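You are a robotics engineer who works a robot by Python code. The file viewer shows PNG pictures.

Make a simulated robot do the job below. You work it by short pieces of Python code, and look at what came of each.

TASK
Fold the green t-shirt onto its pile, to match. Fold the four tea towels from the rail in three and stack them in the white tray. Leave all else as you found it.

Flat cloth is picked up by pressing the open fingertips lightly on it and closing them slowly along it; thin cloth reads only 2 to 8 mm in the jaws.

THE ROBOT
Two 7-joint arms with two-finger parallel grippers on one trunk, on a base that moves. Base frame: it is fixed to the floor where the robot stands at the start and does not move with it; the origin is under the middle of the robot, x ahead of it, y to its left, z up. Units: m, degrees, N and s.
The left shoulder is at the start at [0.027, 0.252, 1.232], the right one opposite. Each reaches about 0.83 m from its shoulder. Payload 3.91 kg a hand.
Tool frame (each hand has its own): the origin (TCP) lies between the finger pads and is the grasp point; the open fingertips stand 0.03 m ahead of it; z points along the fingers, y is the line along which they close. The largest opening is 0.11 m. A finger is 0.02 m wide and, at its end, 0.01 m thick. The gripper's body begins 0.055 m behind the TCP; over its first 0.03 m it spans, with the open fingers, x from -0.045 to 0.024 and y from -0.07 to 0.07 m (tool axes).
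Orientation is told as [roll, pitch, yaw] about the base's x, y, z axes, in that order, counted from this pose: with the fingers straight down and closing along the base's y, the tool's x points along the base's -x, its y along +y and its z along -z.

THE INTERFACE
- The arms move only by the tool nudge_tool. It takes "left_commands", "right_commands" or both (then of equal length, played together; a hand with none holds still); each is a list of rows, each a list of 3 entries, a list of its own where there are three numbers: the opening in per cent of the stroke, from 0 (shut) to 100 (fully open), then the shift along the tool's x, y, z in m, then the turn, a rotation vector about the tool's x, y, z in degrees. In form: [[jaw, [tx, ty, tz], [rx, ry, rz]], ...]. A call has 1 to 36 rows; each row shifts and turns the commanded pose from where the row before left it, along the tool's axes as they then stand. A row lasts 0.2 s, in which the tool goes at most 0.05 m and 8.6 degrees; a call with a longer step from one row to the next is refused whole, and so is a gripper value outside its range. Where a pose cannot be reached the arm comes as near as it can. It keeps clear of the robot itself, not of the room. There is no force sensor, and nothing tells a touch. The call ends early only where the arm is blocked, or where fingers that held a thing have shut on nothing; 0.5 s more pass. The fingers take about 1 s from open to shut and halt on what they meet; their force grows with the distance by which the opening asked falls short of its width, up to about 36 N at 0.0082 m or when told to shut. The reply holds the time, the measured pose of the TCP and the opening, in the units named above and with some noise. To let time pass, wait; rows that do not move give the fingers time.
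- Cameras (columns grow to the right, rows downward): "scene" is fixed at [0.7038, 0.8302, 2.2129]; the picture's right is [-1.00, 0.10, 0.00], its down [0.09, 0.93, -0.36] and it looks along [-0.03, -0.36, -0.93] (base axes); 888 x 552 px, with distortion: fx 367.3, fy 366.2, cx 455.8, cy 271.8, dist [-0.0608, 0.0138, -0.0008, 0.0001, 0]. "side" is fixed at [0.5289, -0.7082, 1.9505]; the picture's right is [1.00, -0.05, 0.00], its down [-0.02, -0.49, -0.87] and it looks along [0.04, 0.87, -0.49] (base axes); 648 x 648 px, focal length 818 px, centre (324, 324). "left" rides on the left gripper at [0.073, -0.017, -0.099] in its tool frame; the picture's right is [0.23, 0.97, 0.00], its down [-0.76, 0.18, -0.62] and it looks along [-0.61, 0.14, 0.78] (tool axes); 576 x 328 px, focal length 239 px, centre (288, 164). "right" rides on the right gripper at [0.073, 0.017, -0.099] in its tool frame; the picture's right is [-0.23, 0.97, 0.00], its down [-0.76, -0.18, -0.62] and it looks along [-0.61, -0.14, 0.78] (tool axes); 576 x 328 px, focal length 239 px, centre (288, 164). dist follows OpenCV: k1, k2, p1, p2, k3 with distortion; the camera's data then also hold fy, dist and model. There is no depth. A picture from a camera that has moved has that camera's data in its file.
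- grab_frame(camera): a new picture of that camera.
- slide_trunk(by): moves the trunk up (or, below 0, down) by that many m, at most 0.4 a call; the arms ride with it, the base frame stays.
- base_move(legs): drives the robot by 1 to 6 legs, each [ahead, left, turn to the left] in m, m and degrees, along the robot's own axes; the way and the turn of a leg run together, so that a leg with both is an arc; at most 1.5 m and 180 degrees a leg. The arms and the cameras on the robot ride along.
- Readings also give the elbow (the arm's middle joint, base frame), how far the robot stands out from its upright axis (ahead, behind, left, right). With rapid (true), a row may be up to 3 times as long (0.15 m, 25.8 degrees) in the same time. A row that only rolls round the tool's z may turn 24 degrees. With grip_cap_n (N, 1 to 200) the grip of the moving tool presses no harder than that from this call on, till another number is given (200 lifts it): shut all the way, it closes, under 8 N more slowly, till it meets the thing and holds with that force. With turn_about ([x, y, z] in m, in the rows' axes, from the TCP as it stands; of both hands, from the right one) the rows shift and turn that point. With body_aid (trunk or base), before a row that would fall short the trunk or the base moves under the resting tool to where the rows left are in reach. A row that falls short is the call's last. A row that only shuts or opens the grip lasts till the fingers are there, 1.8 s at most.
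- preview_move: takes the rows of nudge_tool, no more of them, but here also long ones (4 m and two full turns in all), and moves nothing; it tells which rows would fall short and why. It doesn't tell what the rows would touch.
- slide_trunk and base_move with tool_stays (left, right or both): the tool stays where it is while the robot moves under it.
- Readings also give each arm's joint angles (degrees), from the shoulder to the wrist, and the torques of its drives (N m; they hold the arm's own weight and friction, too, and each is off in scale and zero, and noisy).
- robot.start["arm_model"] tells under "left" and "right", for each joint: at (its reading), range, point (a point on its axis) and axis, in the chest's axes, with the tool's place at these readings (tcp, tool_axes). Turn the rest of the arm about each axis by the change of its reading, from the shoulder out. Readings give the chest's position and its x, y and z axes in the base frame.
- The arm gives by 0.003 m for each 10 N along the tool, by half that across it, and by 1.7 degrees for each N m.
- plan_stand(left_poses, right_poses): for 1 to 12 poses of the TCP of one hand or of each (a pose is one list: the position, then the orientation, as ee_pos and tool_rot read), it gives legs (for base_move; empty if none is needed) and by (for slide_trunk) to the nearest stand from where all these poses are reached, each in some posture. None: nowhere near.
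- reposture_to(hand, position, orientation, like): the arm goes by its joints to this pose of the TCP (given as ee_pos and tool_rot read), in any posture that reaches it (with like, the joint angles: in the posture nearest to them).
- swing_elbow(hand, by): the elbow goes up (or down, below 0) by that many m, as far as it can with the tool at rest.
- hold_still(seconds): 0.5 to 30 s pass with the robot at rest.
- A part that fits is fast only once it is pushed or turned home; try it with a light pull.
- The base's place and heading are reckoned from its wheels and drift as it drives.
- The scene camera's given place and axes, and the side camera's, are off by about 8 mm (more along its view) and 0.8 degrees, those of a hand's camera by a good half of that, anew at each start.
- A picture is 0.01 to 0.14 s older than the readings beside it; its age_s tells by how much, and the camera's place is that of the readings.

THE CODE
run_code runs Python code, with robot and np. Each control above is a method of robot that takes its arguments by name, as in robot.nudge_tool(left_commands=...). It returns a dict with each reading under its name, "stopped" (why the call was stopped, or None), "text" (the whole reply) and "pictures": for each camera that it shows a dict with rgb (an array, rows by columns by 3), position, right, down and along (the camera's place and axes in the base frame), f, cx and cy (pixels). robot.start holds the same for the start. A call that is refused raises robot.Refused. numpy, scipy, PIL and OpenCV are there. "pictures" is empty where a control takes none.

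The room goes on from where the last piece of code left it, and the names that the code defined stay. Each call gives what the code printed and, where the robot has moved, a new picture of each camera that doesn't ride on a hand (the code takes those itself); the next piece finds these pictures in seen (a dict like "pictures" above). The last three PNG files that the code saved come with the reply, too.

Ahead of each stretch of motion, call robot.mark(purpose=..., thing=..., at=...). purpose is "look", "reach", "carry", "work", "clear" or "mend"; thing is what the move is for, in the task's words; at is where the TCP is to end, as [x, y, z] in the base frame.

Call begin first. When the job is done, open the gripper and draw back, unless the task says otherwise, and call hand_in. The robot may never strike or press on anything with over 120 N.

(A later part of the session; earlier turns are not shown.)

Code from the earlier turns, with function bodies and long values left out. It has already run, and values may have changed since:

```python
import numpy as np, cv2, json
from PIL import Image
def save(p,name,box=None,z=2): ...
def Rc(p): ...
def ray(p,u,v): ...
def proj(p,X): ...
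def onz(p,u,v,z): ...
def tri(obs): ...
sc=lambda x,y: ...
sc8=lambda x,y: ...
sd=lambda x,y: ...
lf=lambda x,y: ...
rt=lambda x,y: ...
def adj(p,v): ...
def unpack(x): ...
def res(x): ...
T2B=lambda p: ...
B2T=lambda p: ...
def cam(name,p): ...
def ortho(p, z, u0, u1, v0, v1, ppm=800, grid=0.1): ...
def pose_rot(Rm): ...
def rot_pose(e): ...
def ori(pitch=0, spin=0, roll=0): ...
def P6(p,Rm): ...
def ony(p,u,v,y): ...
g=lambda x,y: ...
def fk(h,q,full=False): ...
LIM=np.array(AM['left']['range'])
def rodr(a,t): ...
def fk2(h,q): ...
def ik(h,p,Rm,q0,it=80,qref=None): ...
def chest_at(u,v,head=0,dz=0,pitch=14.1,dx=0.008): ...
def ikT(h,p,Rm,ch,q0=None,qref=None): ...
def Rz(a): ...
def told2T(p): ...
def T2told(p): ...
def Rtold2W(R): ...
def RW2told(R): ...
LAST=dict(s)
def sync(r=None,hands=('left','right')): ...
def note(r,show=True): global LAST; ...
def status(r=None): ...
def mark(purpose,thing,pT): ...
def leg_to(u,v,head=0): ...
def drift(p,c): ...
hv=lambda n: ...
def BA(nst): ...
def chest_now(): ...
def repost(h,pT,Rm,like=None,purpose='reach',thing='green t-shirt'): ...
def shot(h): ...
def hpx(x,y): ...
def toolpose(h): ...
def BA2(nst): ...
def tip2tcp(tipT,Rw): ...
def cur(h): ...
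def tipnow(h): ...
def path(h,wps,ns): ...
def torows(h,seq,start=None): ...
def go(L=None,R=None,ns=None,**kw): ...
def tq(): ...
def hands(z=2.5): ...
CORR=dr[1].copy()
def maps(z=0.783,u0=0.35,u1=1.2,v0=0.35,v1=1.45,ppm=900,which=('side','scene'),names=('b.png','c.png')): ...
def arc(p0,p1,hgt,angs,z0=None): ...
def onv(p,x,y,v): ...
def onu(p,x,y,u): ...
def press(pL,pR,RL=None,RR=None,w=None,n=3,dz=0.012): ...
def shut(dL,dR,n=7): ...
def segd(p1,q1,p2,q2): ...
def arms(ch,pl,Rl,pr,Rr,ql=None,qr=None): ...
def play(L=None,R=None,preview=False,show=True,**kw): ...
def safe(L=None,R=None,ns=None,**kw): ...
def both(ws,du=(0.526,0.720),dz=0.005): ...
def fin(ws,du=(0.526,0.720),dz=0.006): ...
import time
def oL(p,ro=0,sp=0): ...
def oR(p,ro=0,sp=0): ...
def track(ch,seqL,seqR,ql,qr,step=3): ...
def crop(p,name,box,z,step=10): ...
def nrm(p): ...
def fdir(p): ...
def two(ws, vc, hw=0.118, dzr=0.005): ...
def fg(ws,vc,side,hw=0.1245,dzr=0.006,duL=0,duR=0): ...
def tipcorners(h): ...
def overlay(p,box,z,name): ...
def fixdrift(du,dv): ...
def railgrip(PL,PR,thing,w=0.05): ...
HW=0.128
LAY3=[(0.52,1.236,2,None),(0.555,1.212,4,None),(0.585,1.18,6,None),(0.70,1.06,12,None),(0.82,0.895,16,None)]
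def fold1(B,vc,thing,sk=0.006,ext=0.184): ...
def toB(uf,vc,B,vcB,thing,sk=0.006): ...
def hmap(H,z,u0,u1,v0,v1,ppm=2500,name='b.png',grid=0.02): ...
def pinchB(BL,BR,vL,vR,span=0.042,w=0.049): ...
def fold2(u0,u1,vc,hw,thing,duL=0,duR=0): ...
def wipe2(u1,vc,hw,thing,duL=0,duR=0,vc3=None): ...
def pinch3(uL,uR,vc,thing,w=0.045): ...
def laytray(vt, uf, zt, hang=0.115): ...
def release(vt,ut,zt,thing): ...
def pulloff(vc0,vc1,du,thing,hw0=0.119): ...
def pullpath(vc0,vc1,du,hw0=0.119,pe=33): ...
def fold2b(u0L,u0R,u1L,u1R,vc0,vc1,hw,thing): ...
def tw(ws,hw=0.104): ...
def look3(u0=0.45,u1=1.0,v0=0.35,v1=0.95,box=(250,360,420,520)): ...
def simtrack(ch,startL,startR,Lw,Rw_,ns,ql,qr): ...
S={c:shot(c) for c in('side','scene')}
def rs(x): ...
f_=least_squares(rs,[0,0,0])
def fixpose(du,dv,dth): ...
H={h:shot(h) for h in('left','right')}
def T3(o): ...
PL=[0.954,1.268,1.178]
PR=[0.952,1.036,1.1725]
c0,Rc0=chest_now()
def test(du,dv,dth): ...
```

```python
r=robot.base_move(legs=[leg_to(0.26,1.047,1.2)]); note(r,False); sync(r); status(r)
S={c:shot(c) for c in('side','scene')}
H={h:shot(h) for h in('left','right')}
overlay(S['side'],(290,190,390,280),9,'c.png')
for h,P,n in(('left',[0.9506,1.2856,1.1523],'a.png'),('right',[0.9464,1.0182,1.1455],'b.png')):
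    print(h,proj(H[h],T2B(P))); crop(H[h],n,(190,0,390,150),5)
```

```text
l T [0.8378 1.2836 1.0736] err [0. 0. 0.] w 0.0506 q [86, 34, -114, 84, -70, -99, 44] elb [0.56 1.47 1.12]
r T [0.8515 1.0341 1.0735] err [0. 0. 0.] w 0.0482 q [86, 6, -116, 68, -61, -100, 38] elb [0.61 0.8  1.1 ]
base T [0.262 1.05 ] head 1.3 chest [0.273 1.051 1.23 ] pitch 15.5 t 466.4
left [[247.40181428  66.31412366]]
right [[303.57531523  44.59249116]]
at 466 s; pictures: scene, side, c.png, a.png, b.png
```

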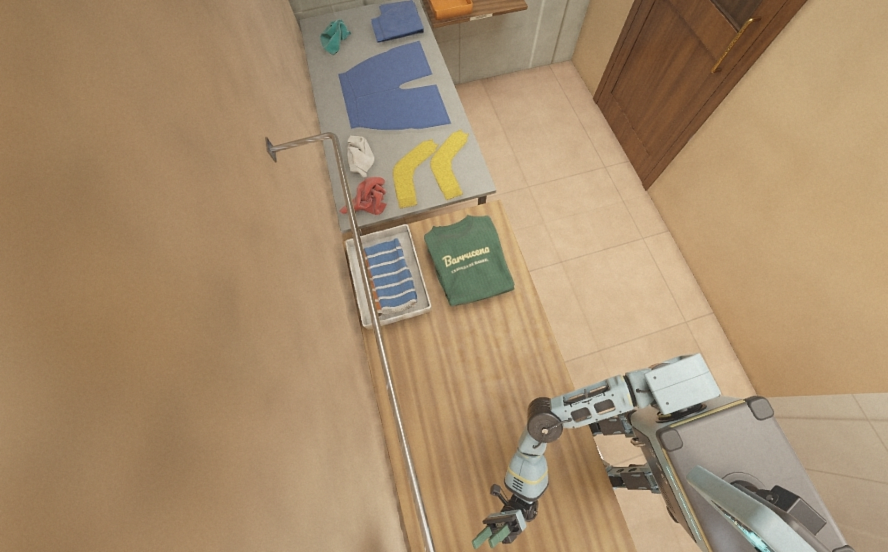

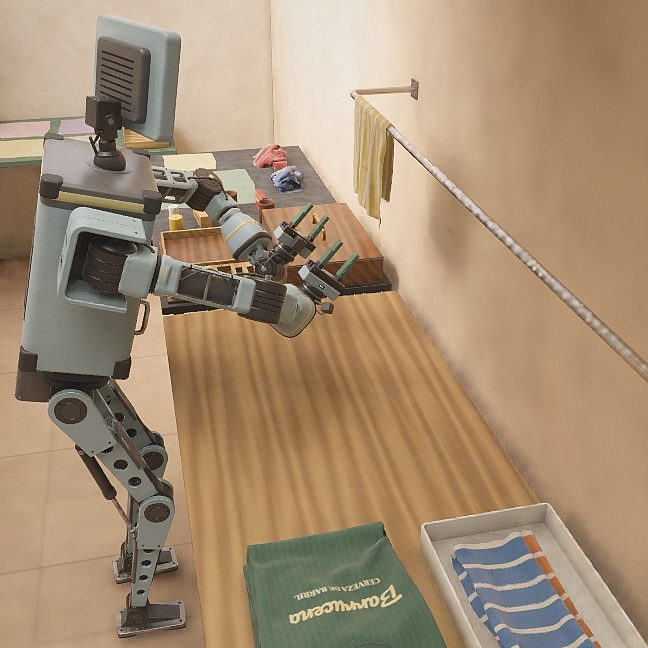

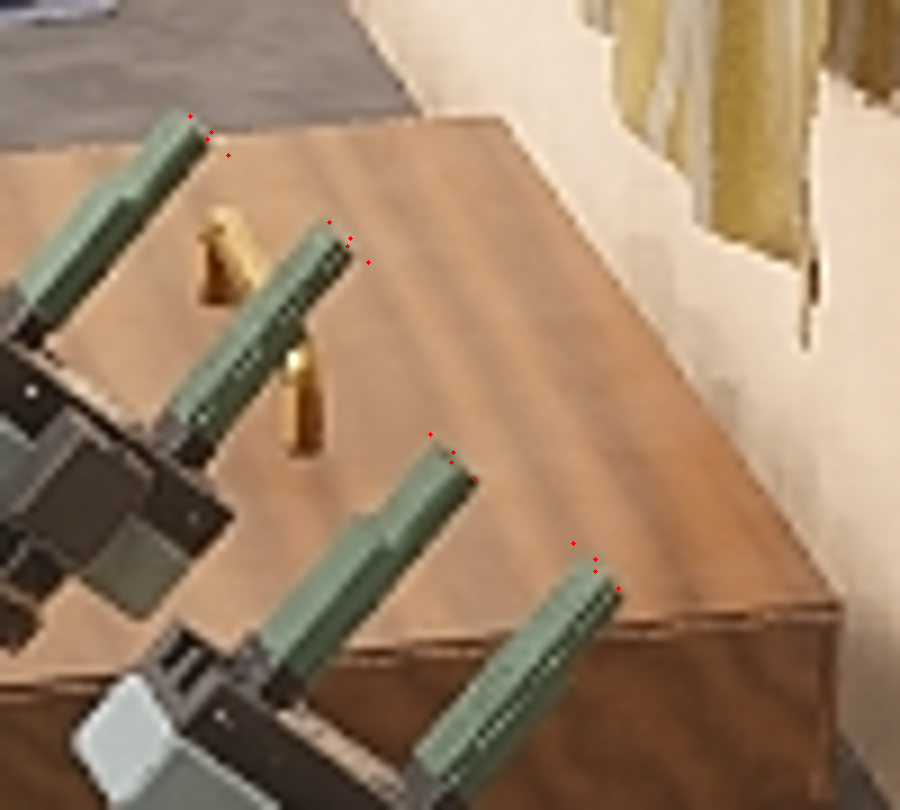

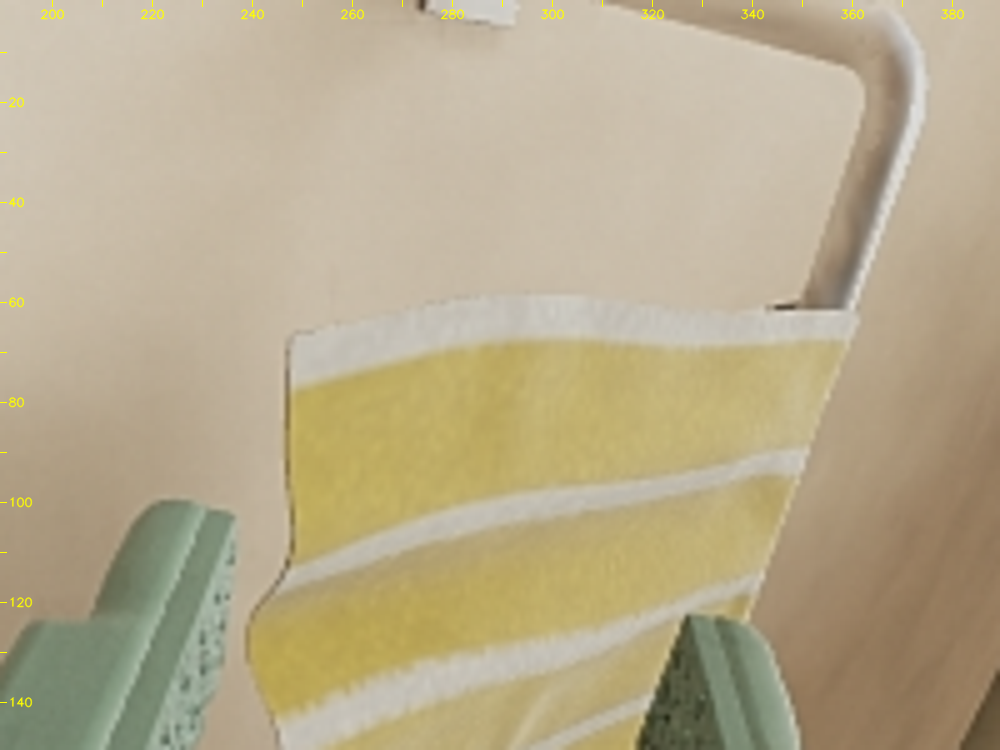

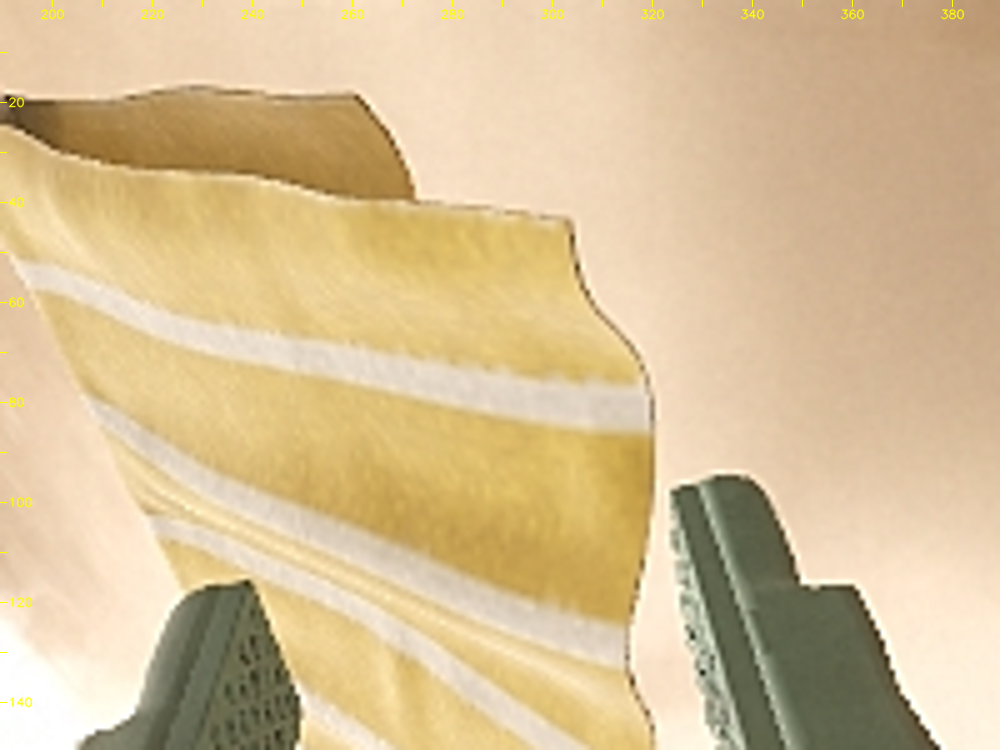

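```python
railgrip(PL,PR,'yellow tea towel')
H=hands(); crop(shot('side'),'b.png',(320,150,420,270),8)
```

```text
rows 6 max step 0.0386 1.3 every row is in reach
l T [0.9552 1.2673 1.1374] err [ 1.5 -0.5 -1.5] w 0.0506 q [91, 21, -109, 56, -66, -84, 59] elb [0.59 1.4  1.14]
r T [0.9531 1.0355 1.1327] err [ 1.3 -0.3 -0.7] w 0.0482 q [88, -5, -110, 35, -59, -84, 51] elb [0.61 0.86 1.12]
base T [0.262 1.05 ] head 1.3 chest [0.274 1.051 1.23 ] pitch 15.6 t 468.1
at 469 s; pictures: scene, side, a.png, b.png
```

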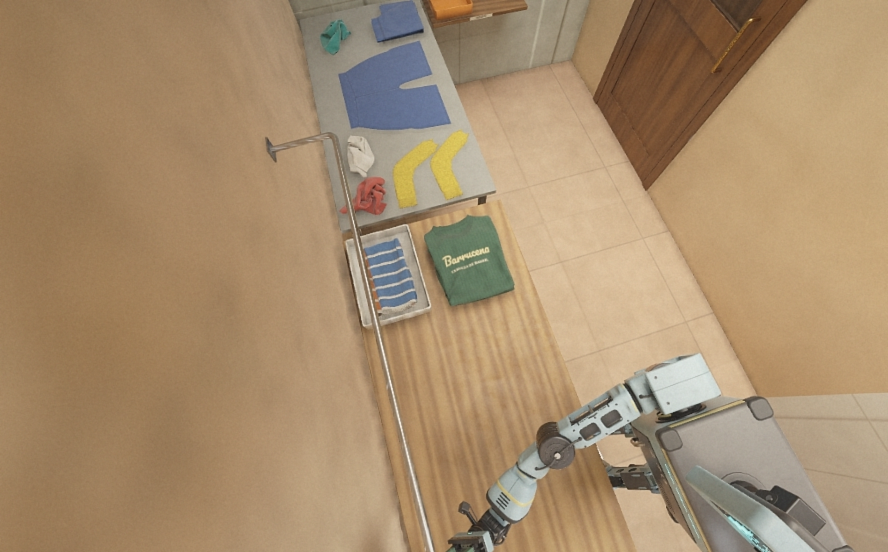

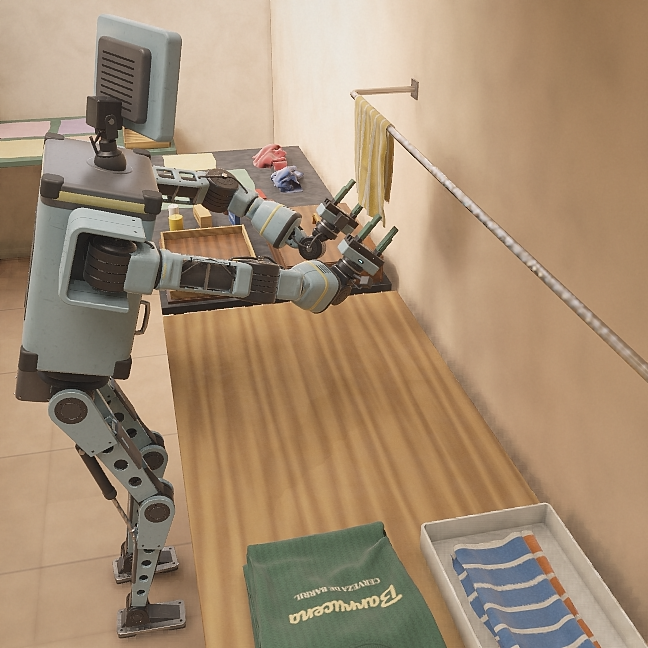

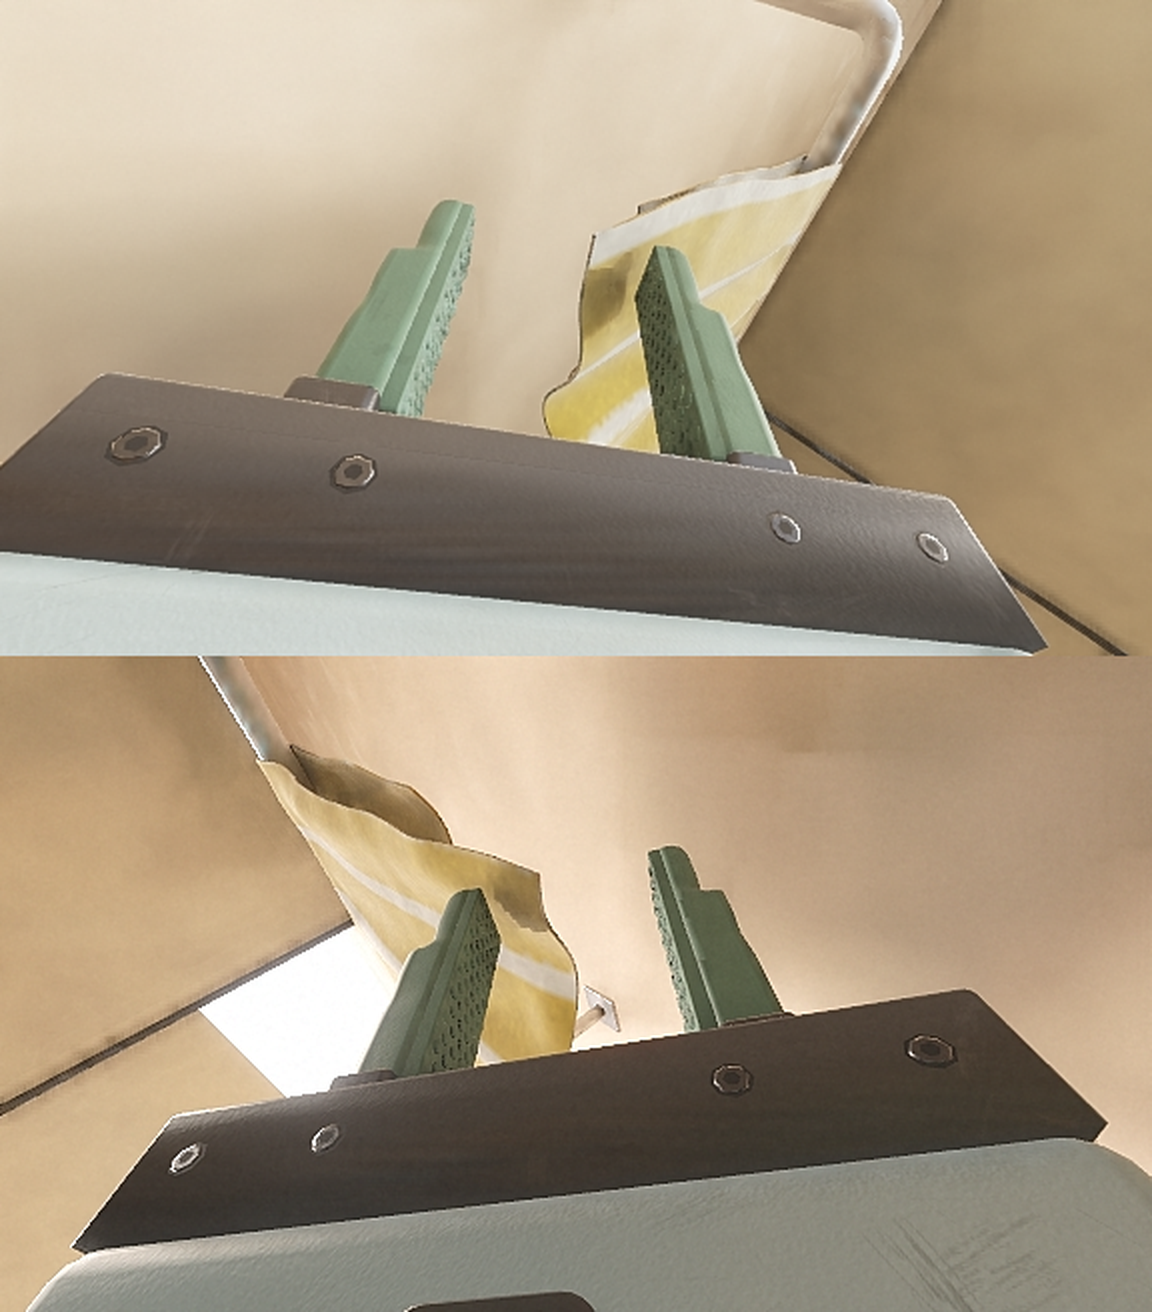

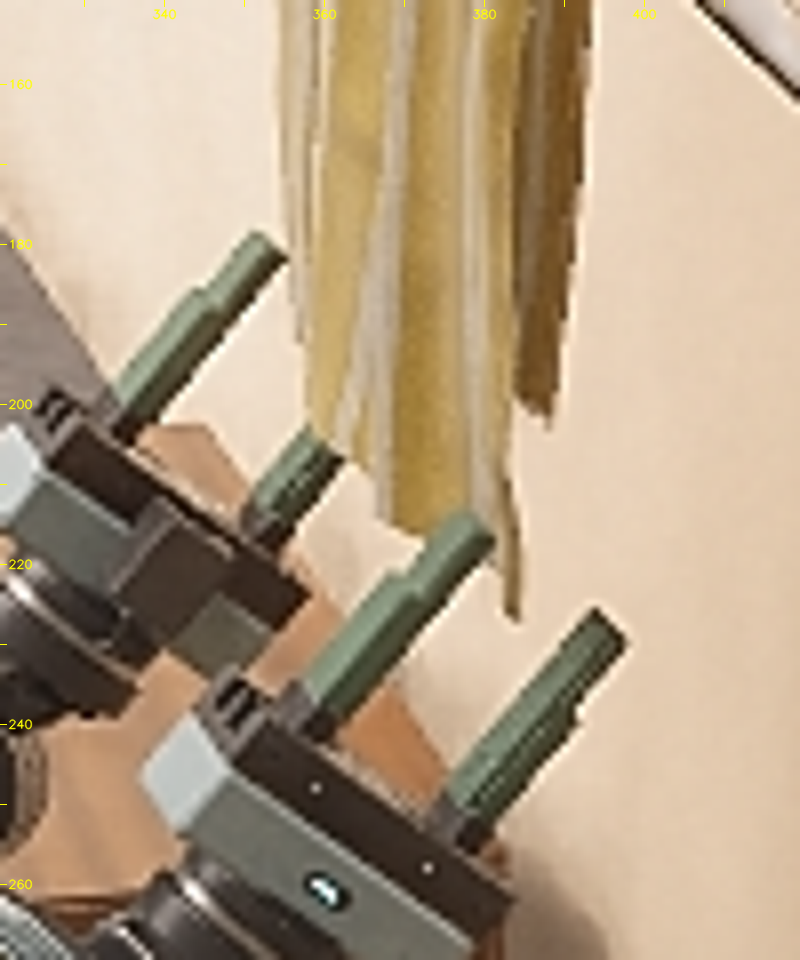

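```python
shut(-nrm(140)*0.024,-nrm(140)*0.024,n=5)
H=hands(); crop(shot('side'),'b.png',(320,150,420,270),8)
DU=0.262-0.239; VC=1.065
L,R=pullpath(1.152,VC,DU)
L2,R2=two([(0.49+DU,1.252,0,None)],VC,HW)
r=go(L+L2,R+R2,[4,5,5,6],preview=True)
```

```text
l T [0.9368 1.268  1.1537] err [ 1.3  0.2 -0.7] w 0.0022 q [93, 26, -109, 66, -66, -85, 54] elb [0.59 1.43 1.15]
r T [0.9345 1.0356 1.1482] err [ 1.  -0.3 -0.7] w 0.0022 q [90, 0, -109, 48, -59, -88, 44] elb [0.62 0.83 1.13]
base T [0.262 1.05 ] head 1.3 chest [0.274 1.051 1.23 ] pitch 15.6 t 470.2
rows 20 max step 0.0423 7.8 every row is in reach
at 471 s; pictures: scene, side, a.png, b.png
```

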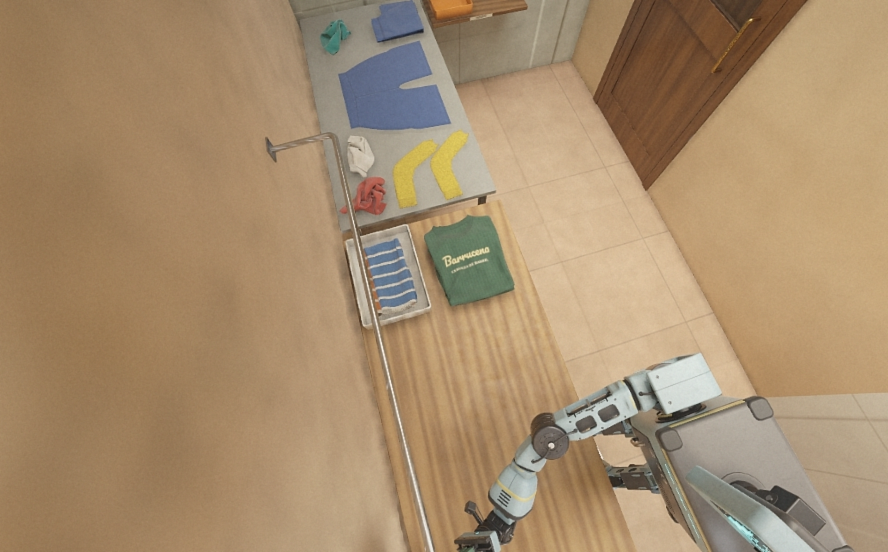

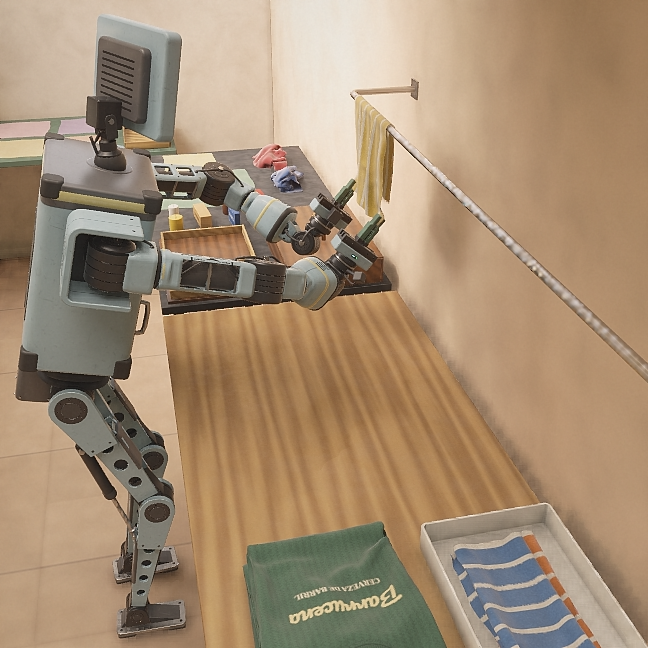

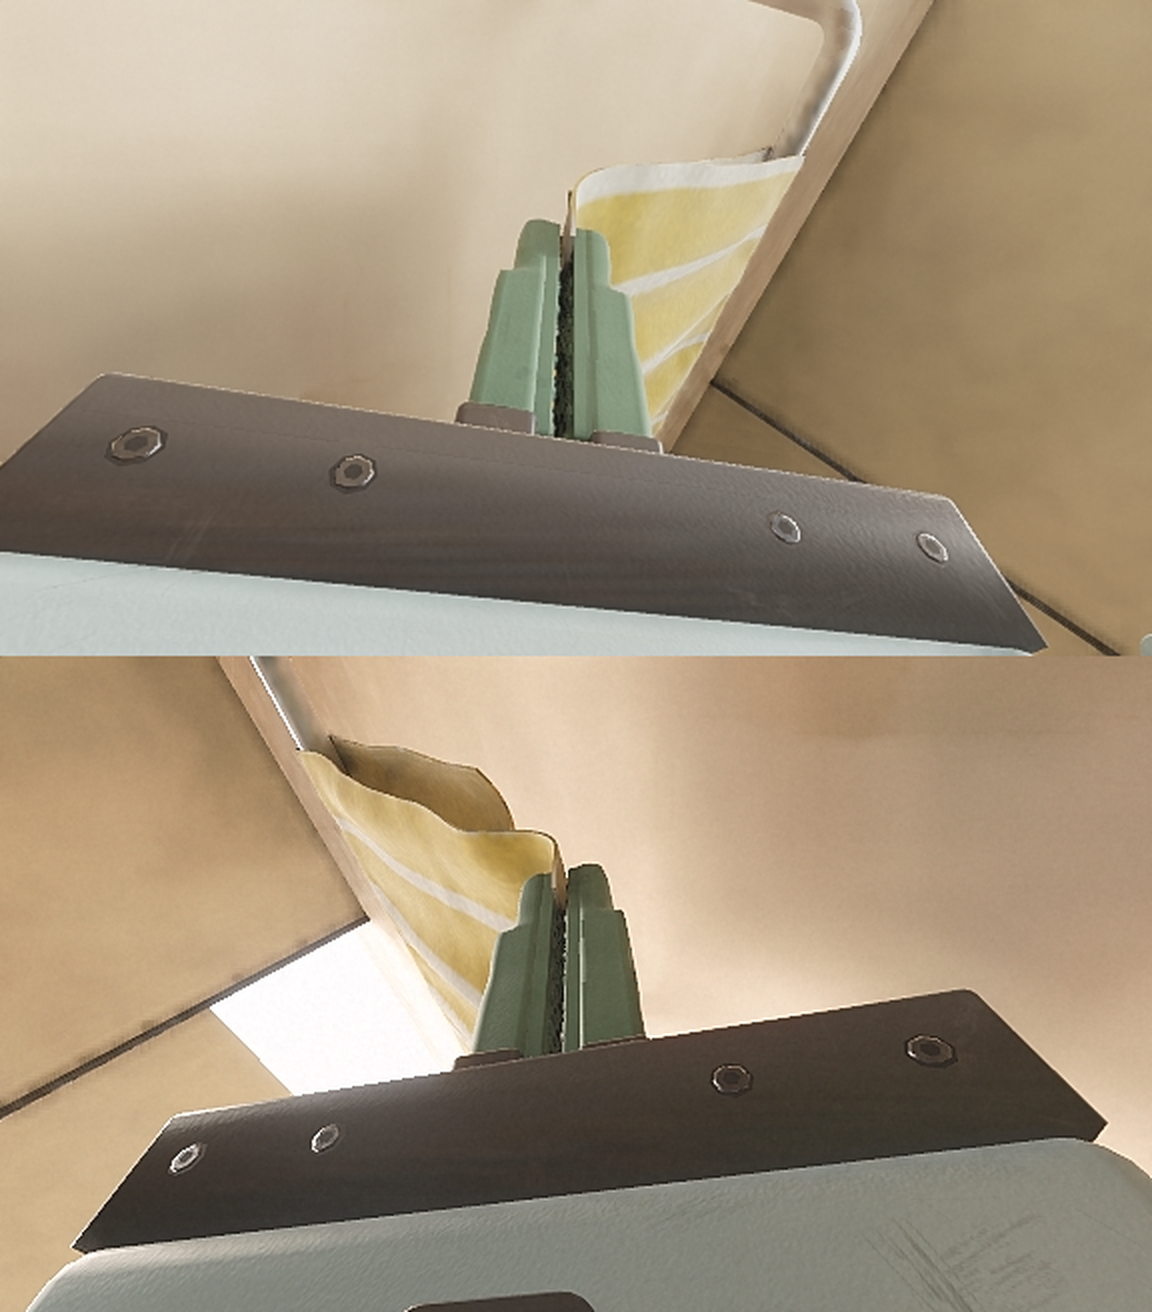

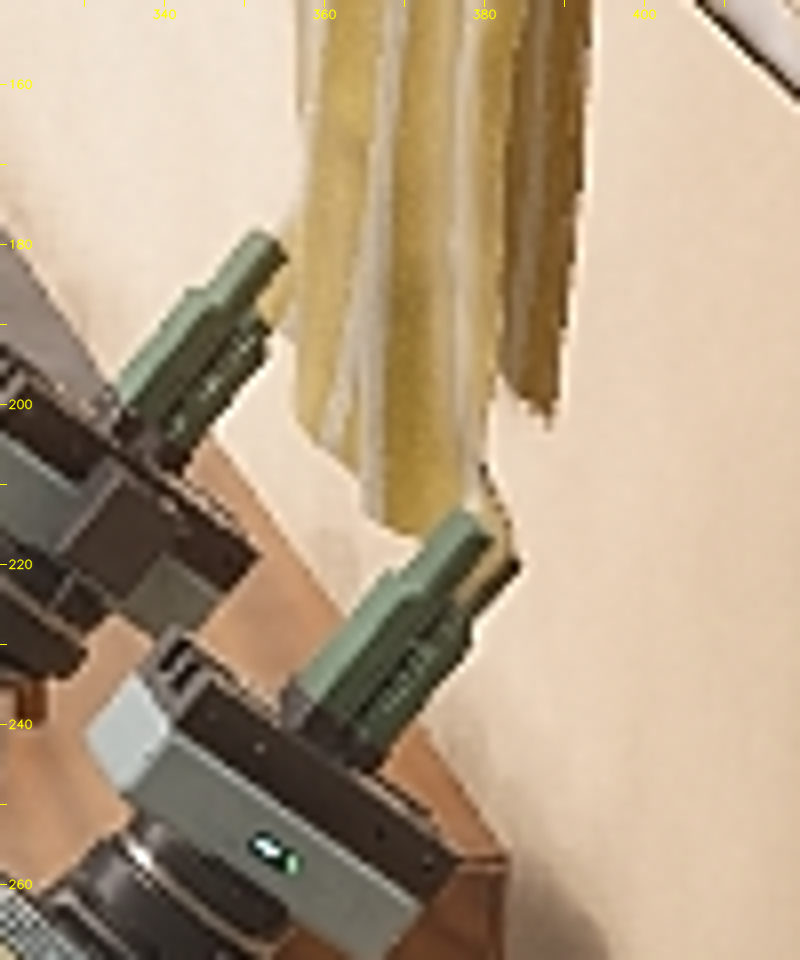

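```python
mark('carry','yellow tea towel',[0.69,VC+HW,0.82])
safe(L,R,[4,5,5])
time.sleep(1.0)
S={c:shot(c) for c in('side','scene')}
crop(S['side'],'b.png',(200,60,440,360),3)
```

```text
rows 14 max step 0.04 7.8 every row is in reach
l T [0.6381 1.2506 1.3997] err [ 1.2  1.2 -0.5] w 0.0022 q [152, 44, -81, 109, 106, -103, -22] elb [0.46 1.51 1.42]
r T [0.6384 0.9937 1.4048] err [ 1.7  0.4 -0.4] w 0.0022 q [140, 19, -65, 100, 96, -115, -6] elb [0.56 0.72 1.42]
base T [0.262 1.05 ] head 1.3 chest [0.274 1.051 1.231] pitch 15.4 t 474.2
at 476 s; pictures: scene, side, b.png
```

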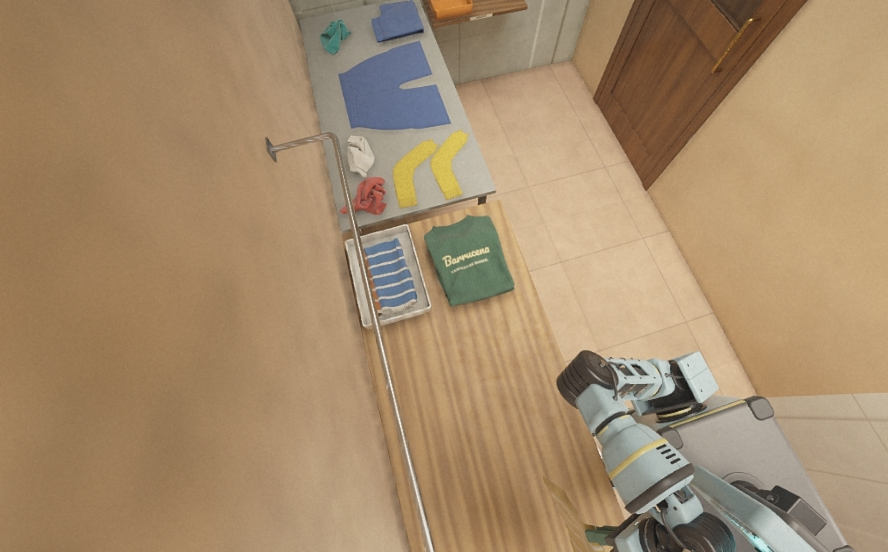

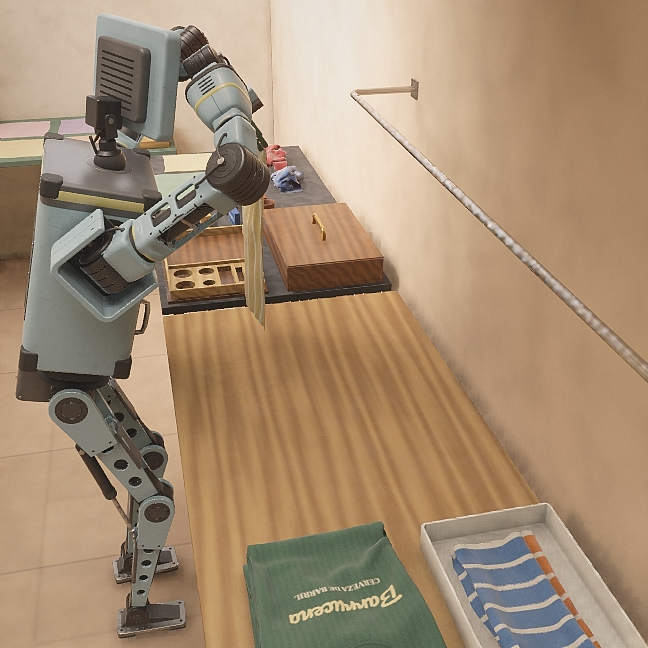

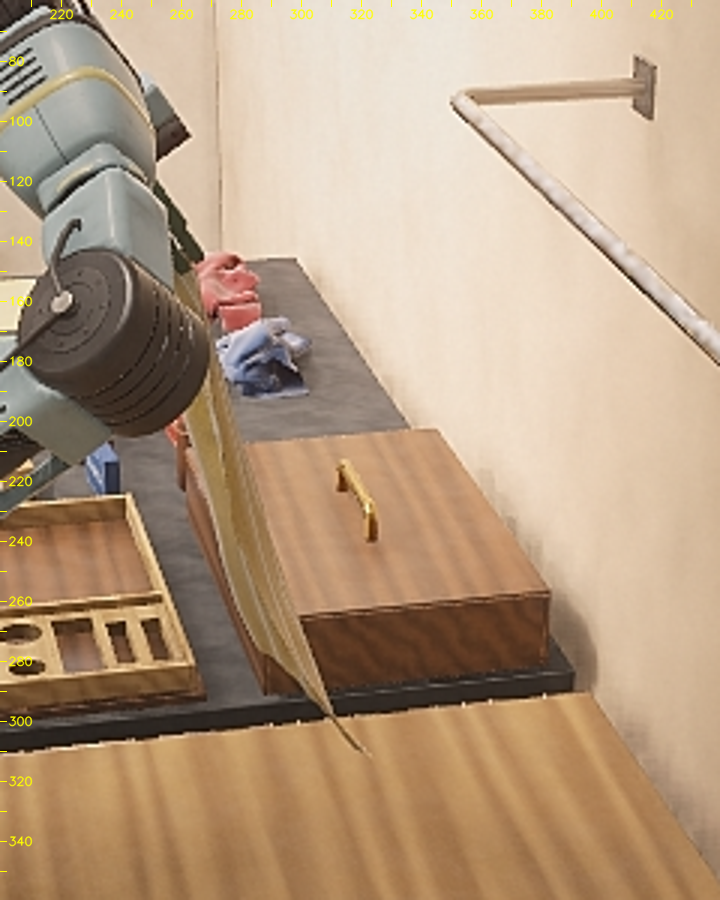

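```python
safe(L2,R2,[6])
time.sleep(1.5)
ims=[]
for i in range(3):
    p=shot('side'); ims.append(np.array(Image.fromarray(p['rgb']).crop((160,160,290,420)).resize((390,780),Image.BICUBIC))); time.sleep(0.2)
Image.fromarray(np.hstack(ims)).save('b.png')
```

```text
rows 6 max step 0.0304 5.5 every row is in reach
l T [0.5138 1.1935 1.2823] err [0.7 0.6 0.3] w 0.0022 q [146, 39, -82, 124, 136, -98, 0] elb [0.49 1.49 1.41]
r T [0.5141 0.9373 1.2871] err [1.  0.5 0.1] w 0.0022 q [142, 35, -75, 123, 135, -100, 8] elb [0.53 0.64 1.4 ]
base T [0.262 1.05 ] head 1.3 chest [0.274 1.051 1.229] pitch 15.7 t 480.9
at 483 s; pictures: scene, side, b.png
```

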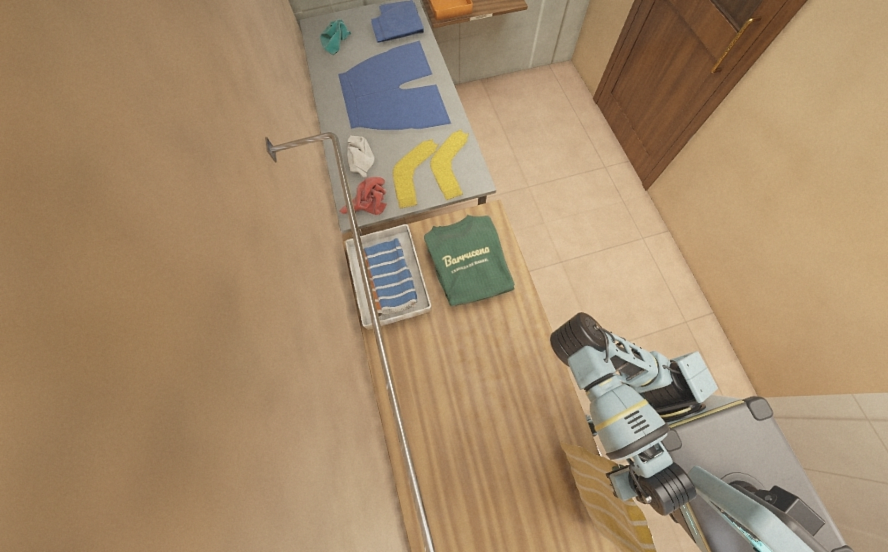

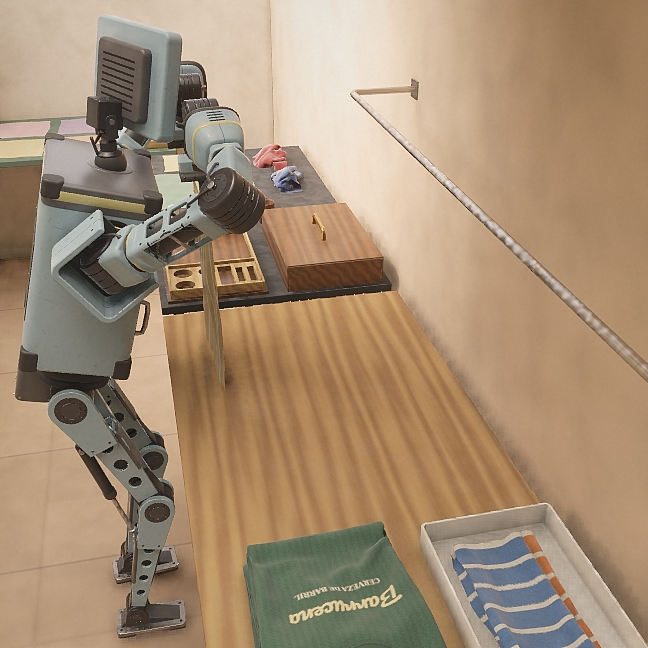

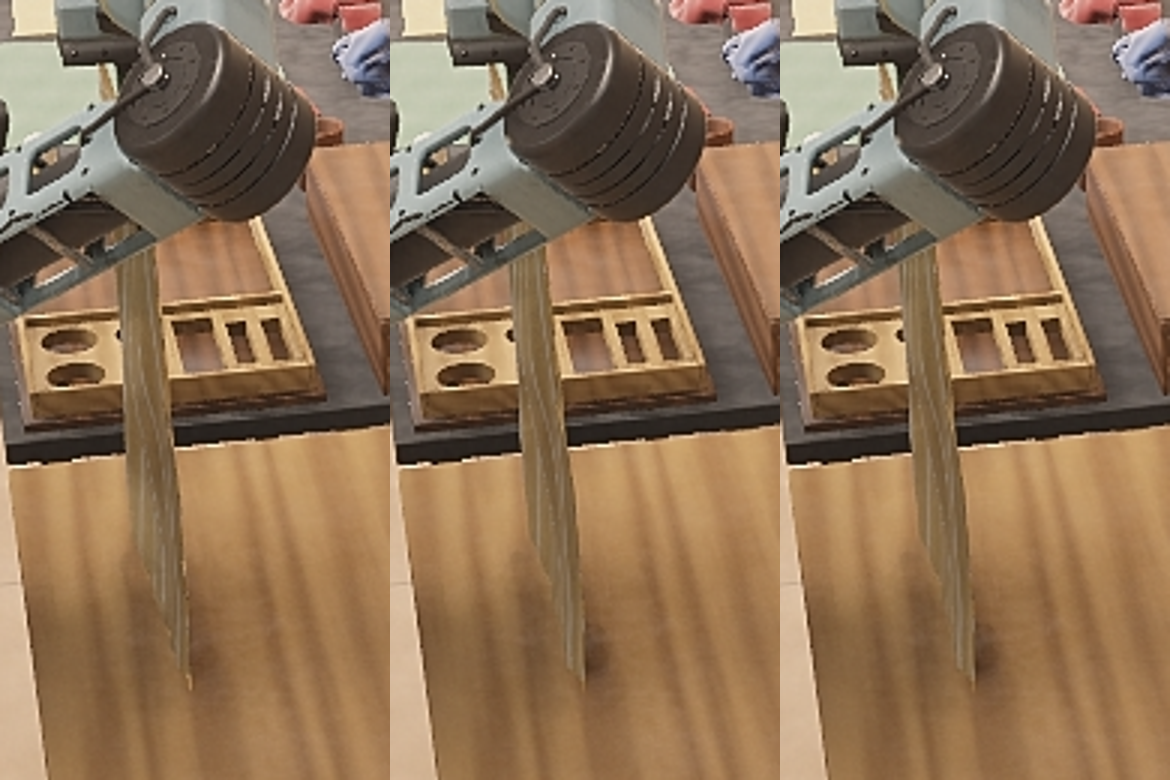

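```python
S={c:shot(c) for c in('side','scene')}
crop(S['side'],'a.png',(195,330,255,400),10); crop(S['scene'],'b.png',(545,430,665,552),7)
print(T3([(S['side'],224,389.5),(S['scene'],561.5,443.5)]))
```

```text
(array([0.5241, 0.9151, 0.7958]), [[-1.0, -0.2], [-0.7, 0.0]])
at 483 s; pictures: a.png, b.png
```

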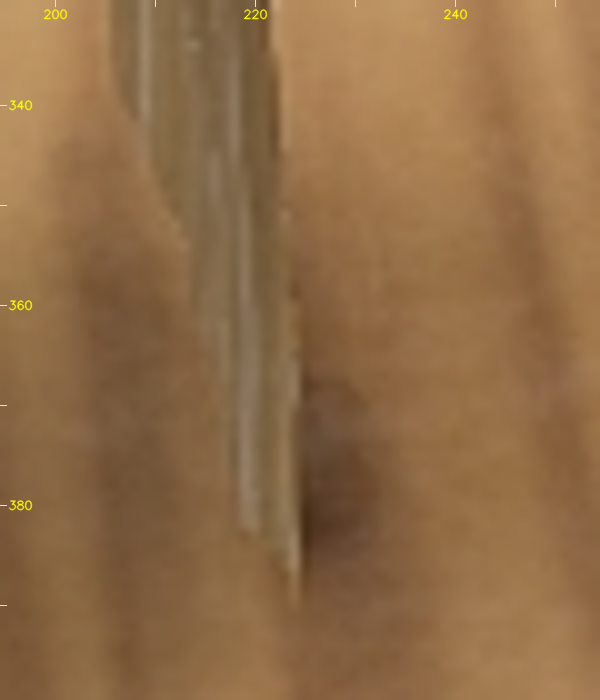

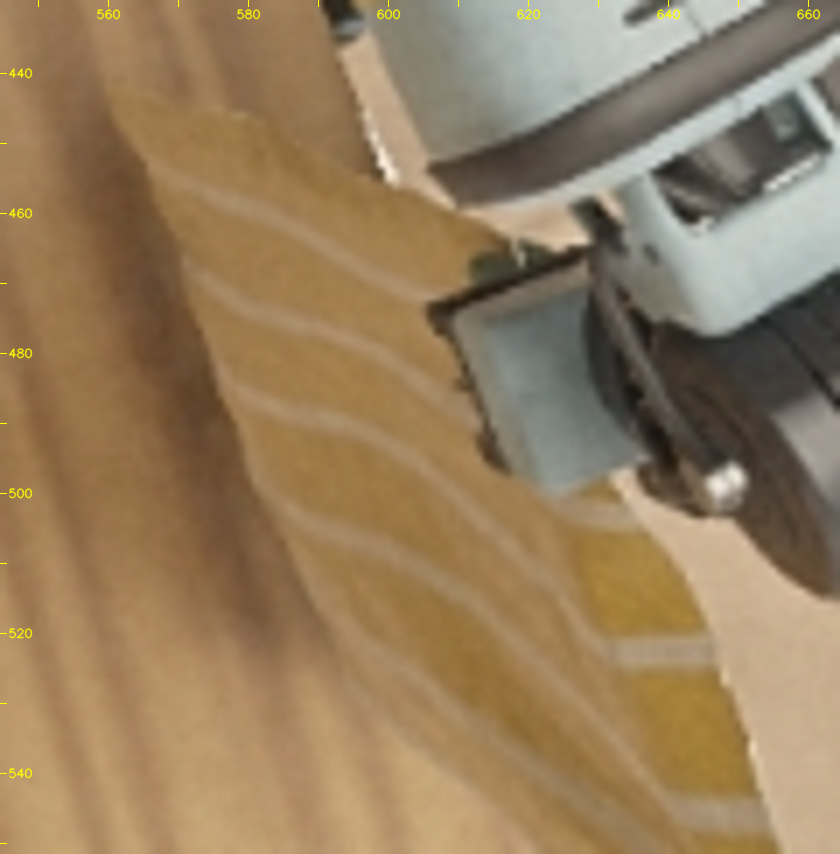

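```python
L,R=two([(u+DU,z,p,w) for u,z,p,w in LAY3],VC,HW)
safe(L,R,[1,1,1,5,6])
S=maps(0.78,0.35,1.0,0.82,1.32,1300)
H=hands()
```

```text
rows 14 max step 0.0432 2.0 every row is in reach
l T [0.8352 1.1932 0.9234] err [ 0.4  0.3 -0.4] w 0.0022 q [104, 24, -109, 82, 77, -62, -28] elb [0.6  1.42 1.21]
r T [0.8354 0.9371 0.9282] err [ 0.7  0.2 -0.6] w 0.0022 q [102, 24, -104, 84, 73, -67, -24] elb [0.61 0.69 1.2 ]
base T [0.262 1.05 ] head 1.3 chest [0.273 1.051 1.23 ] pitch 15.5 t 486.2
at 487 s; pictures: scene, side, b.png, c.png, a.png
```

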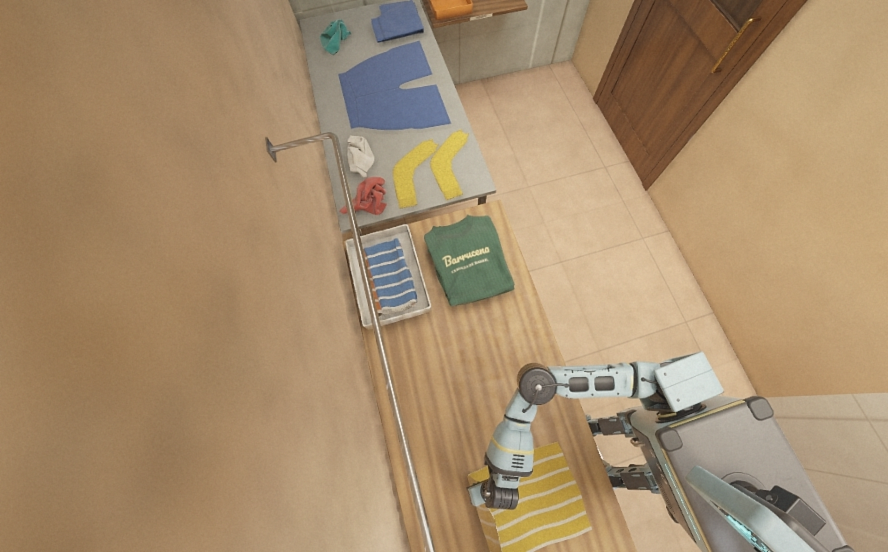

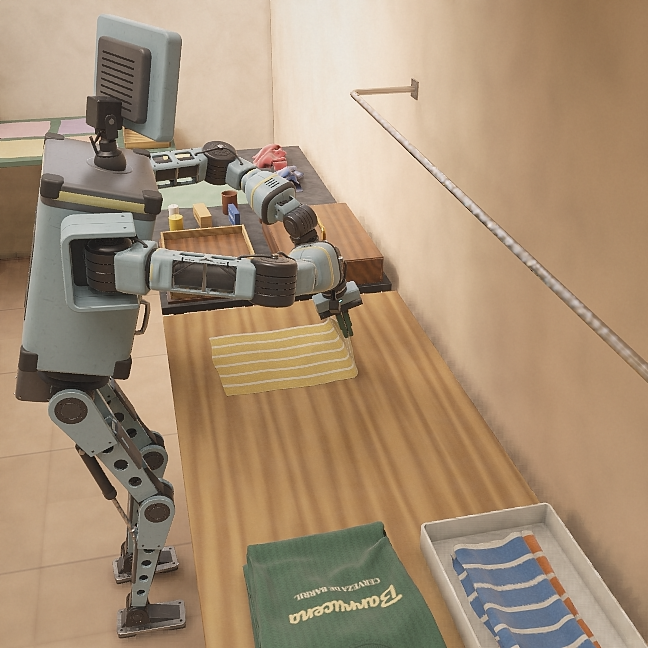

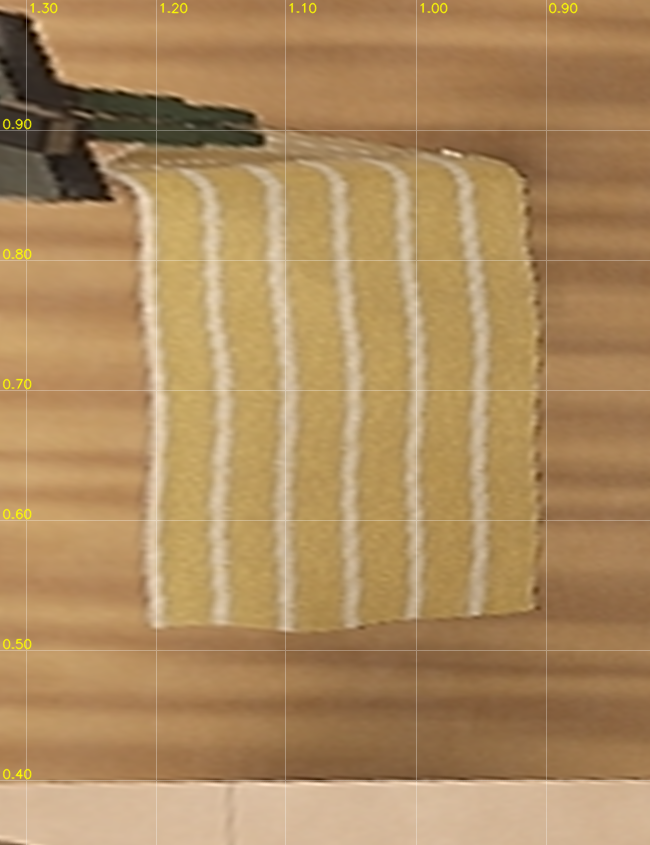

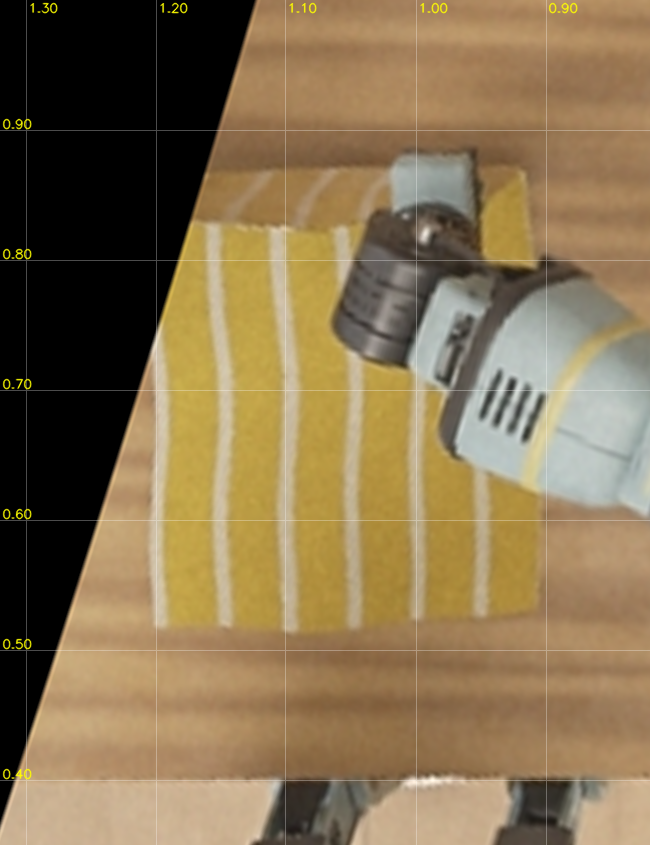

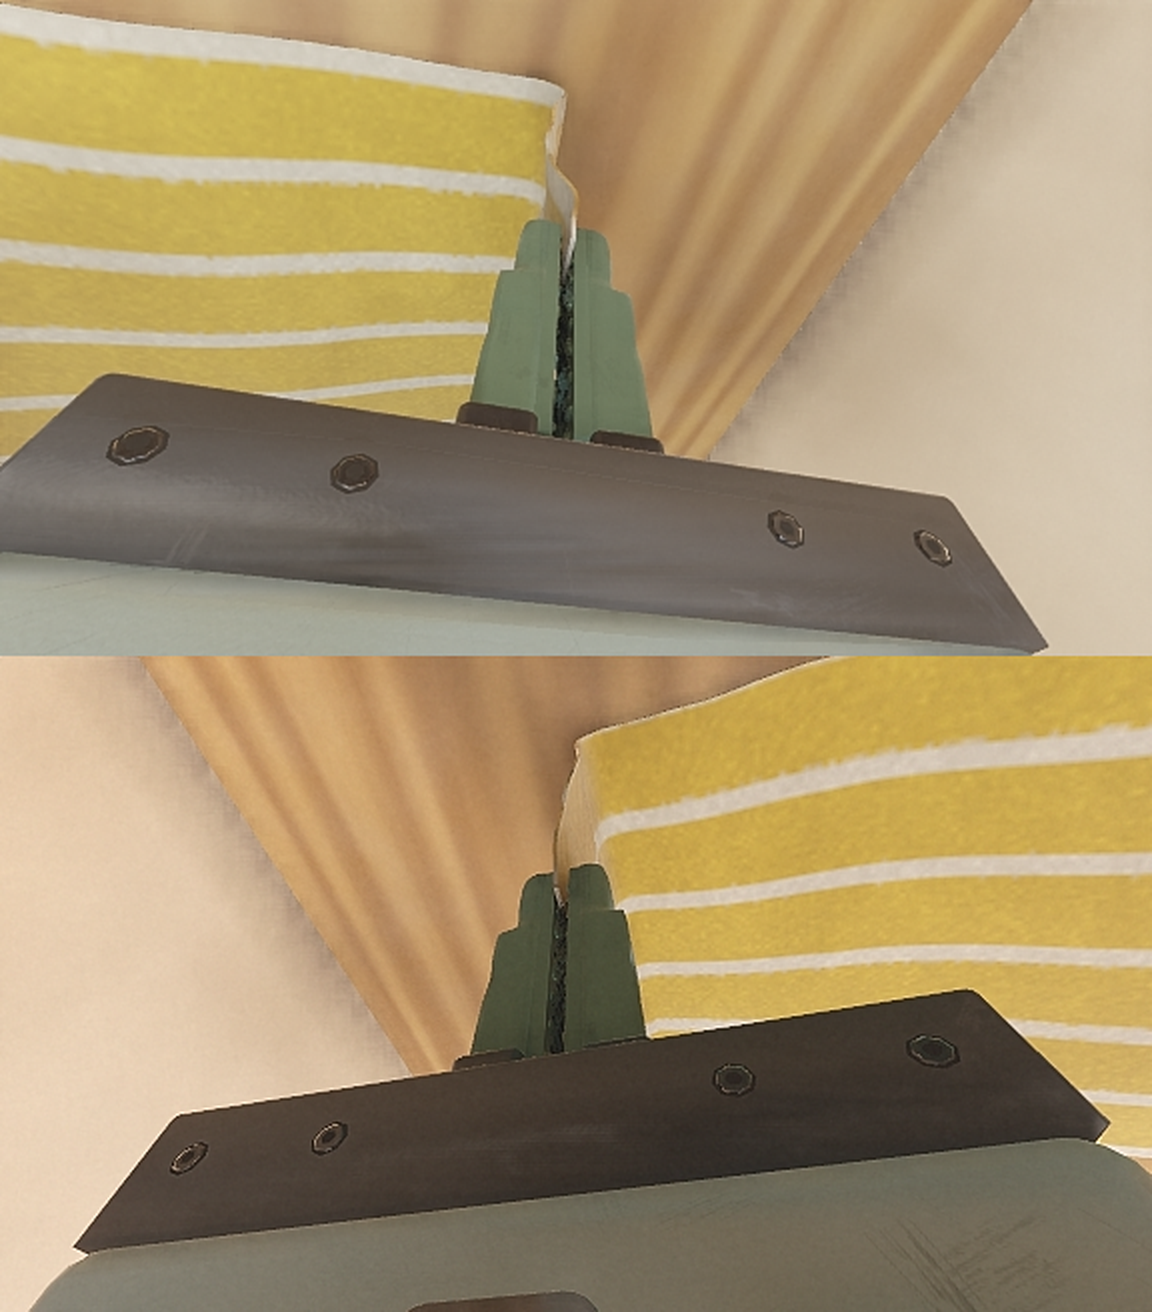

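```python
hmap(H,0.777,0.50,0.90,1.06-0.19,1.06+0.19,ppm=2200)
```

```text
at 487 s; pictures: b.png
```

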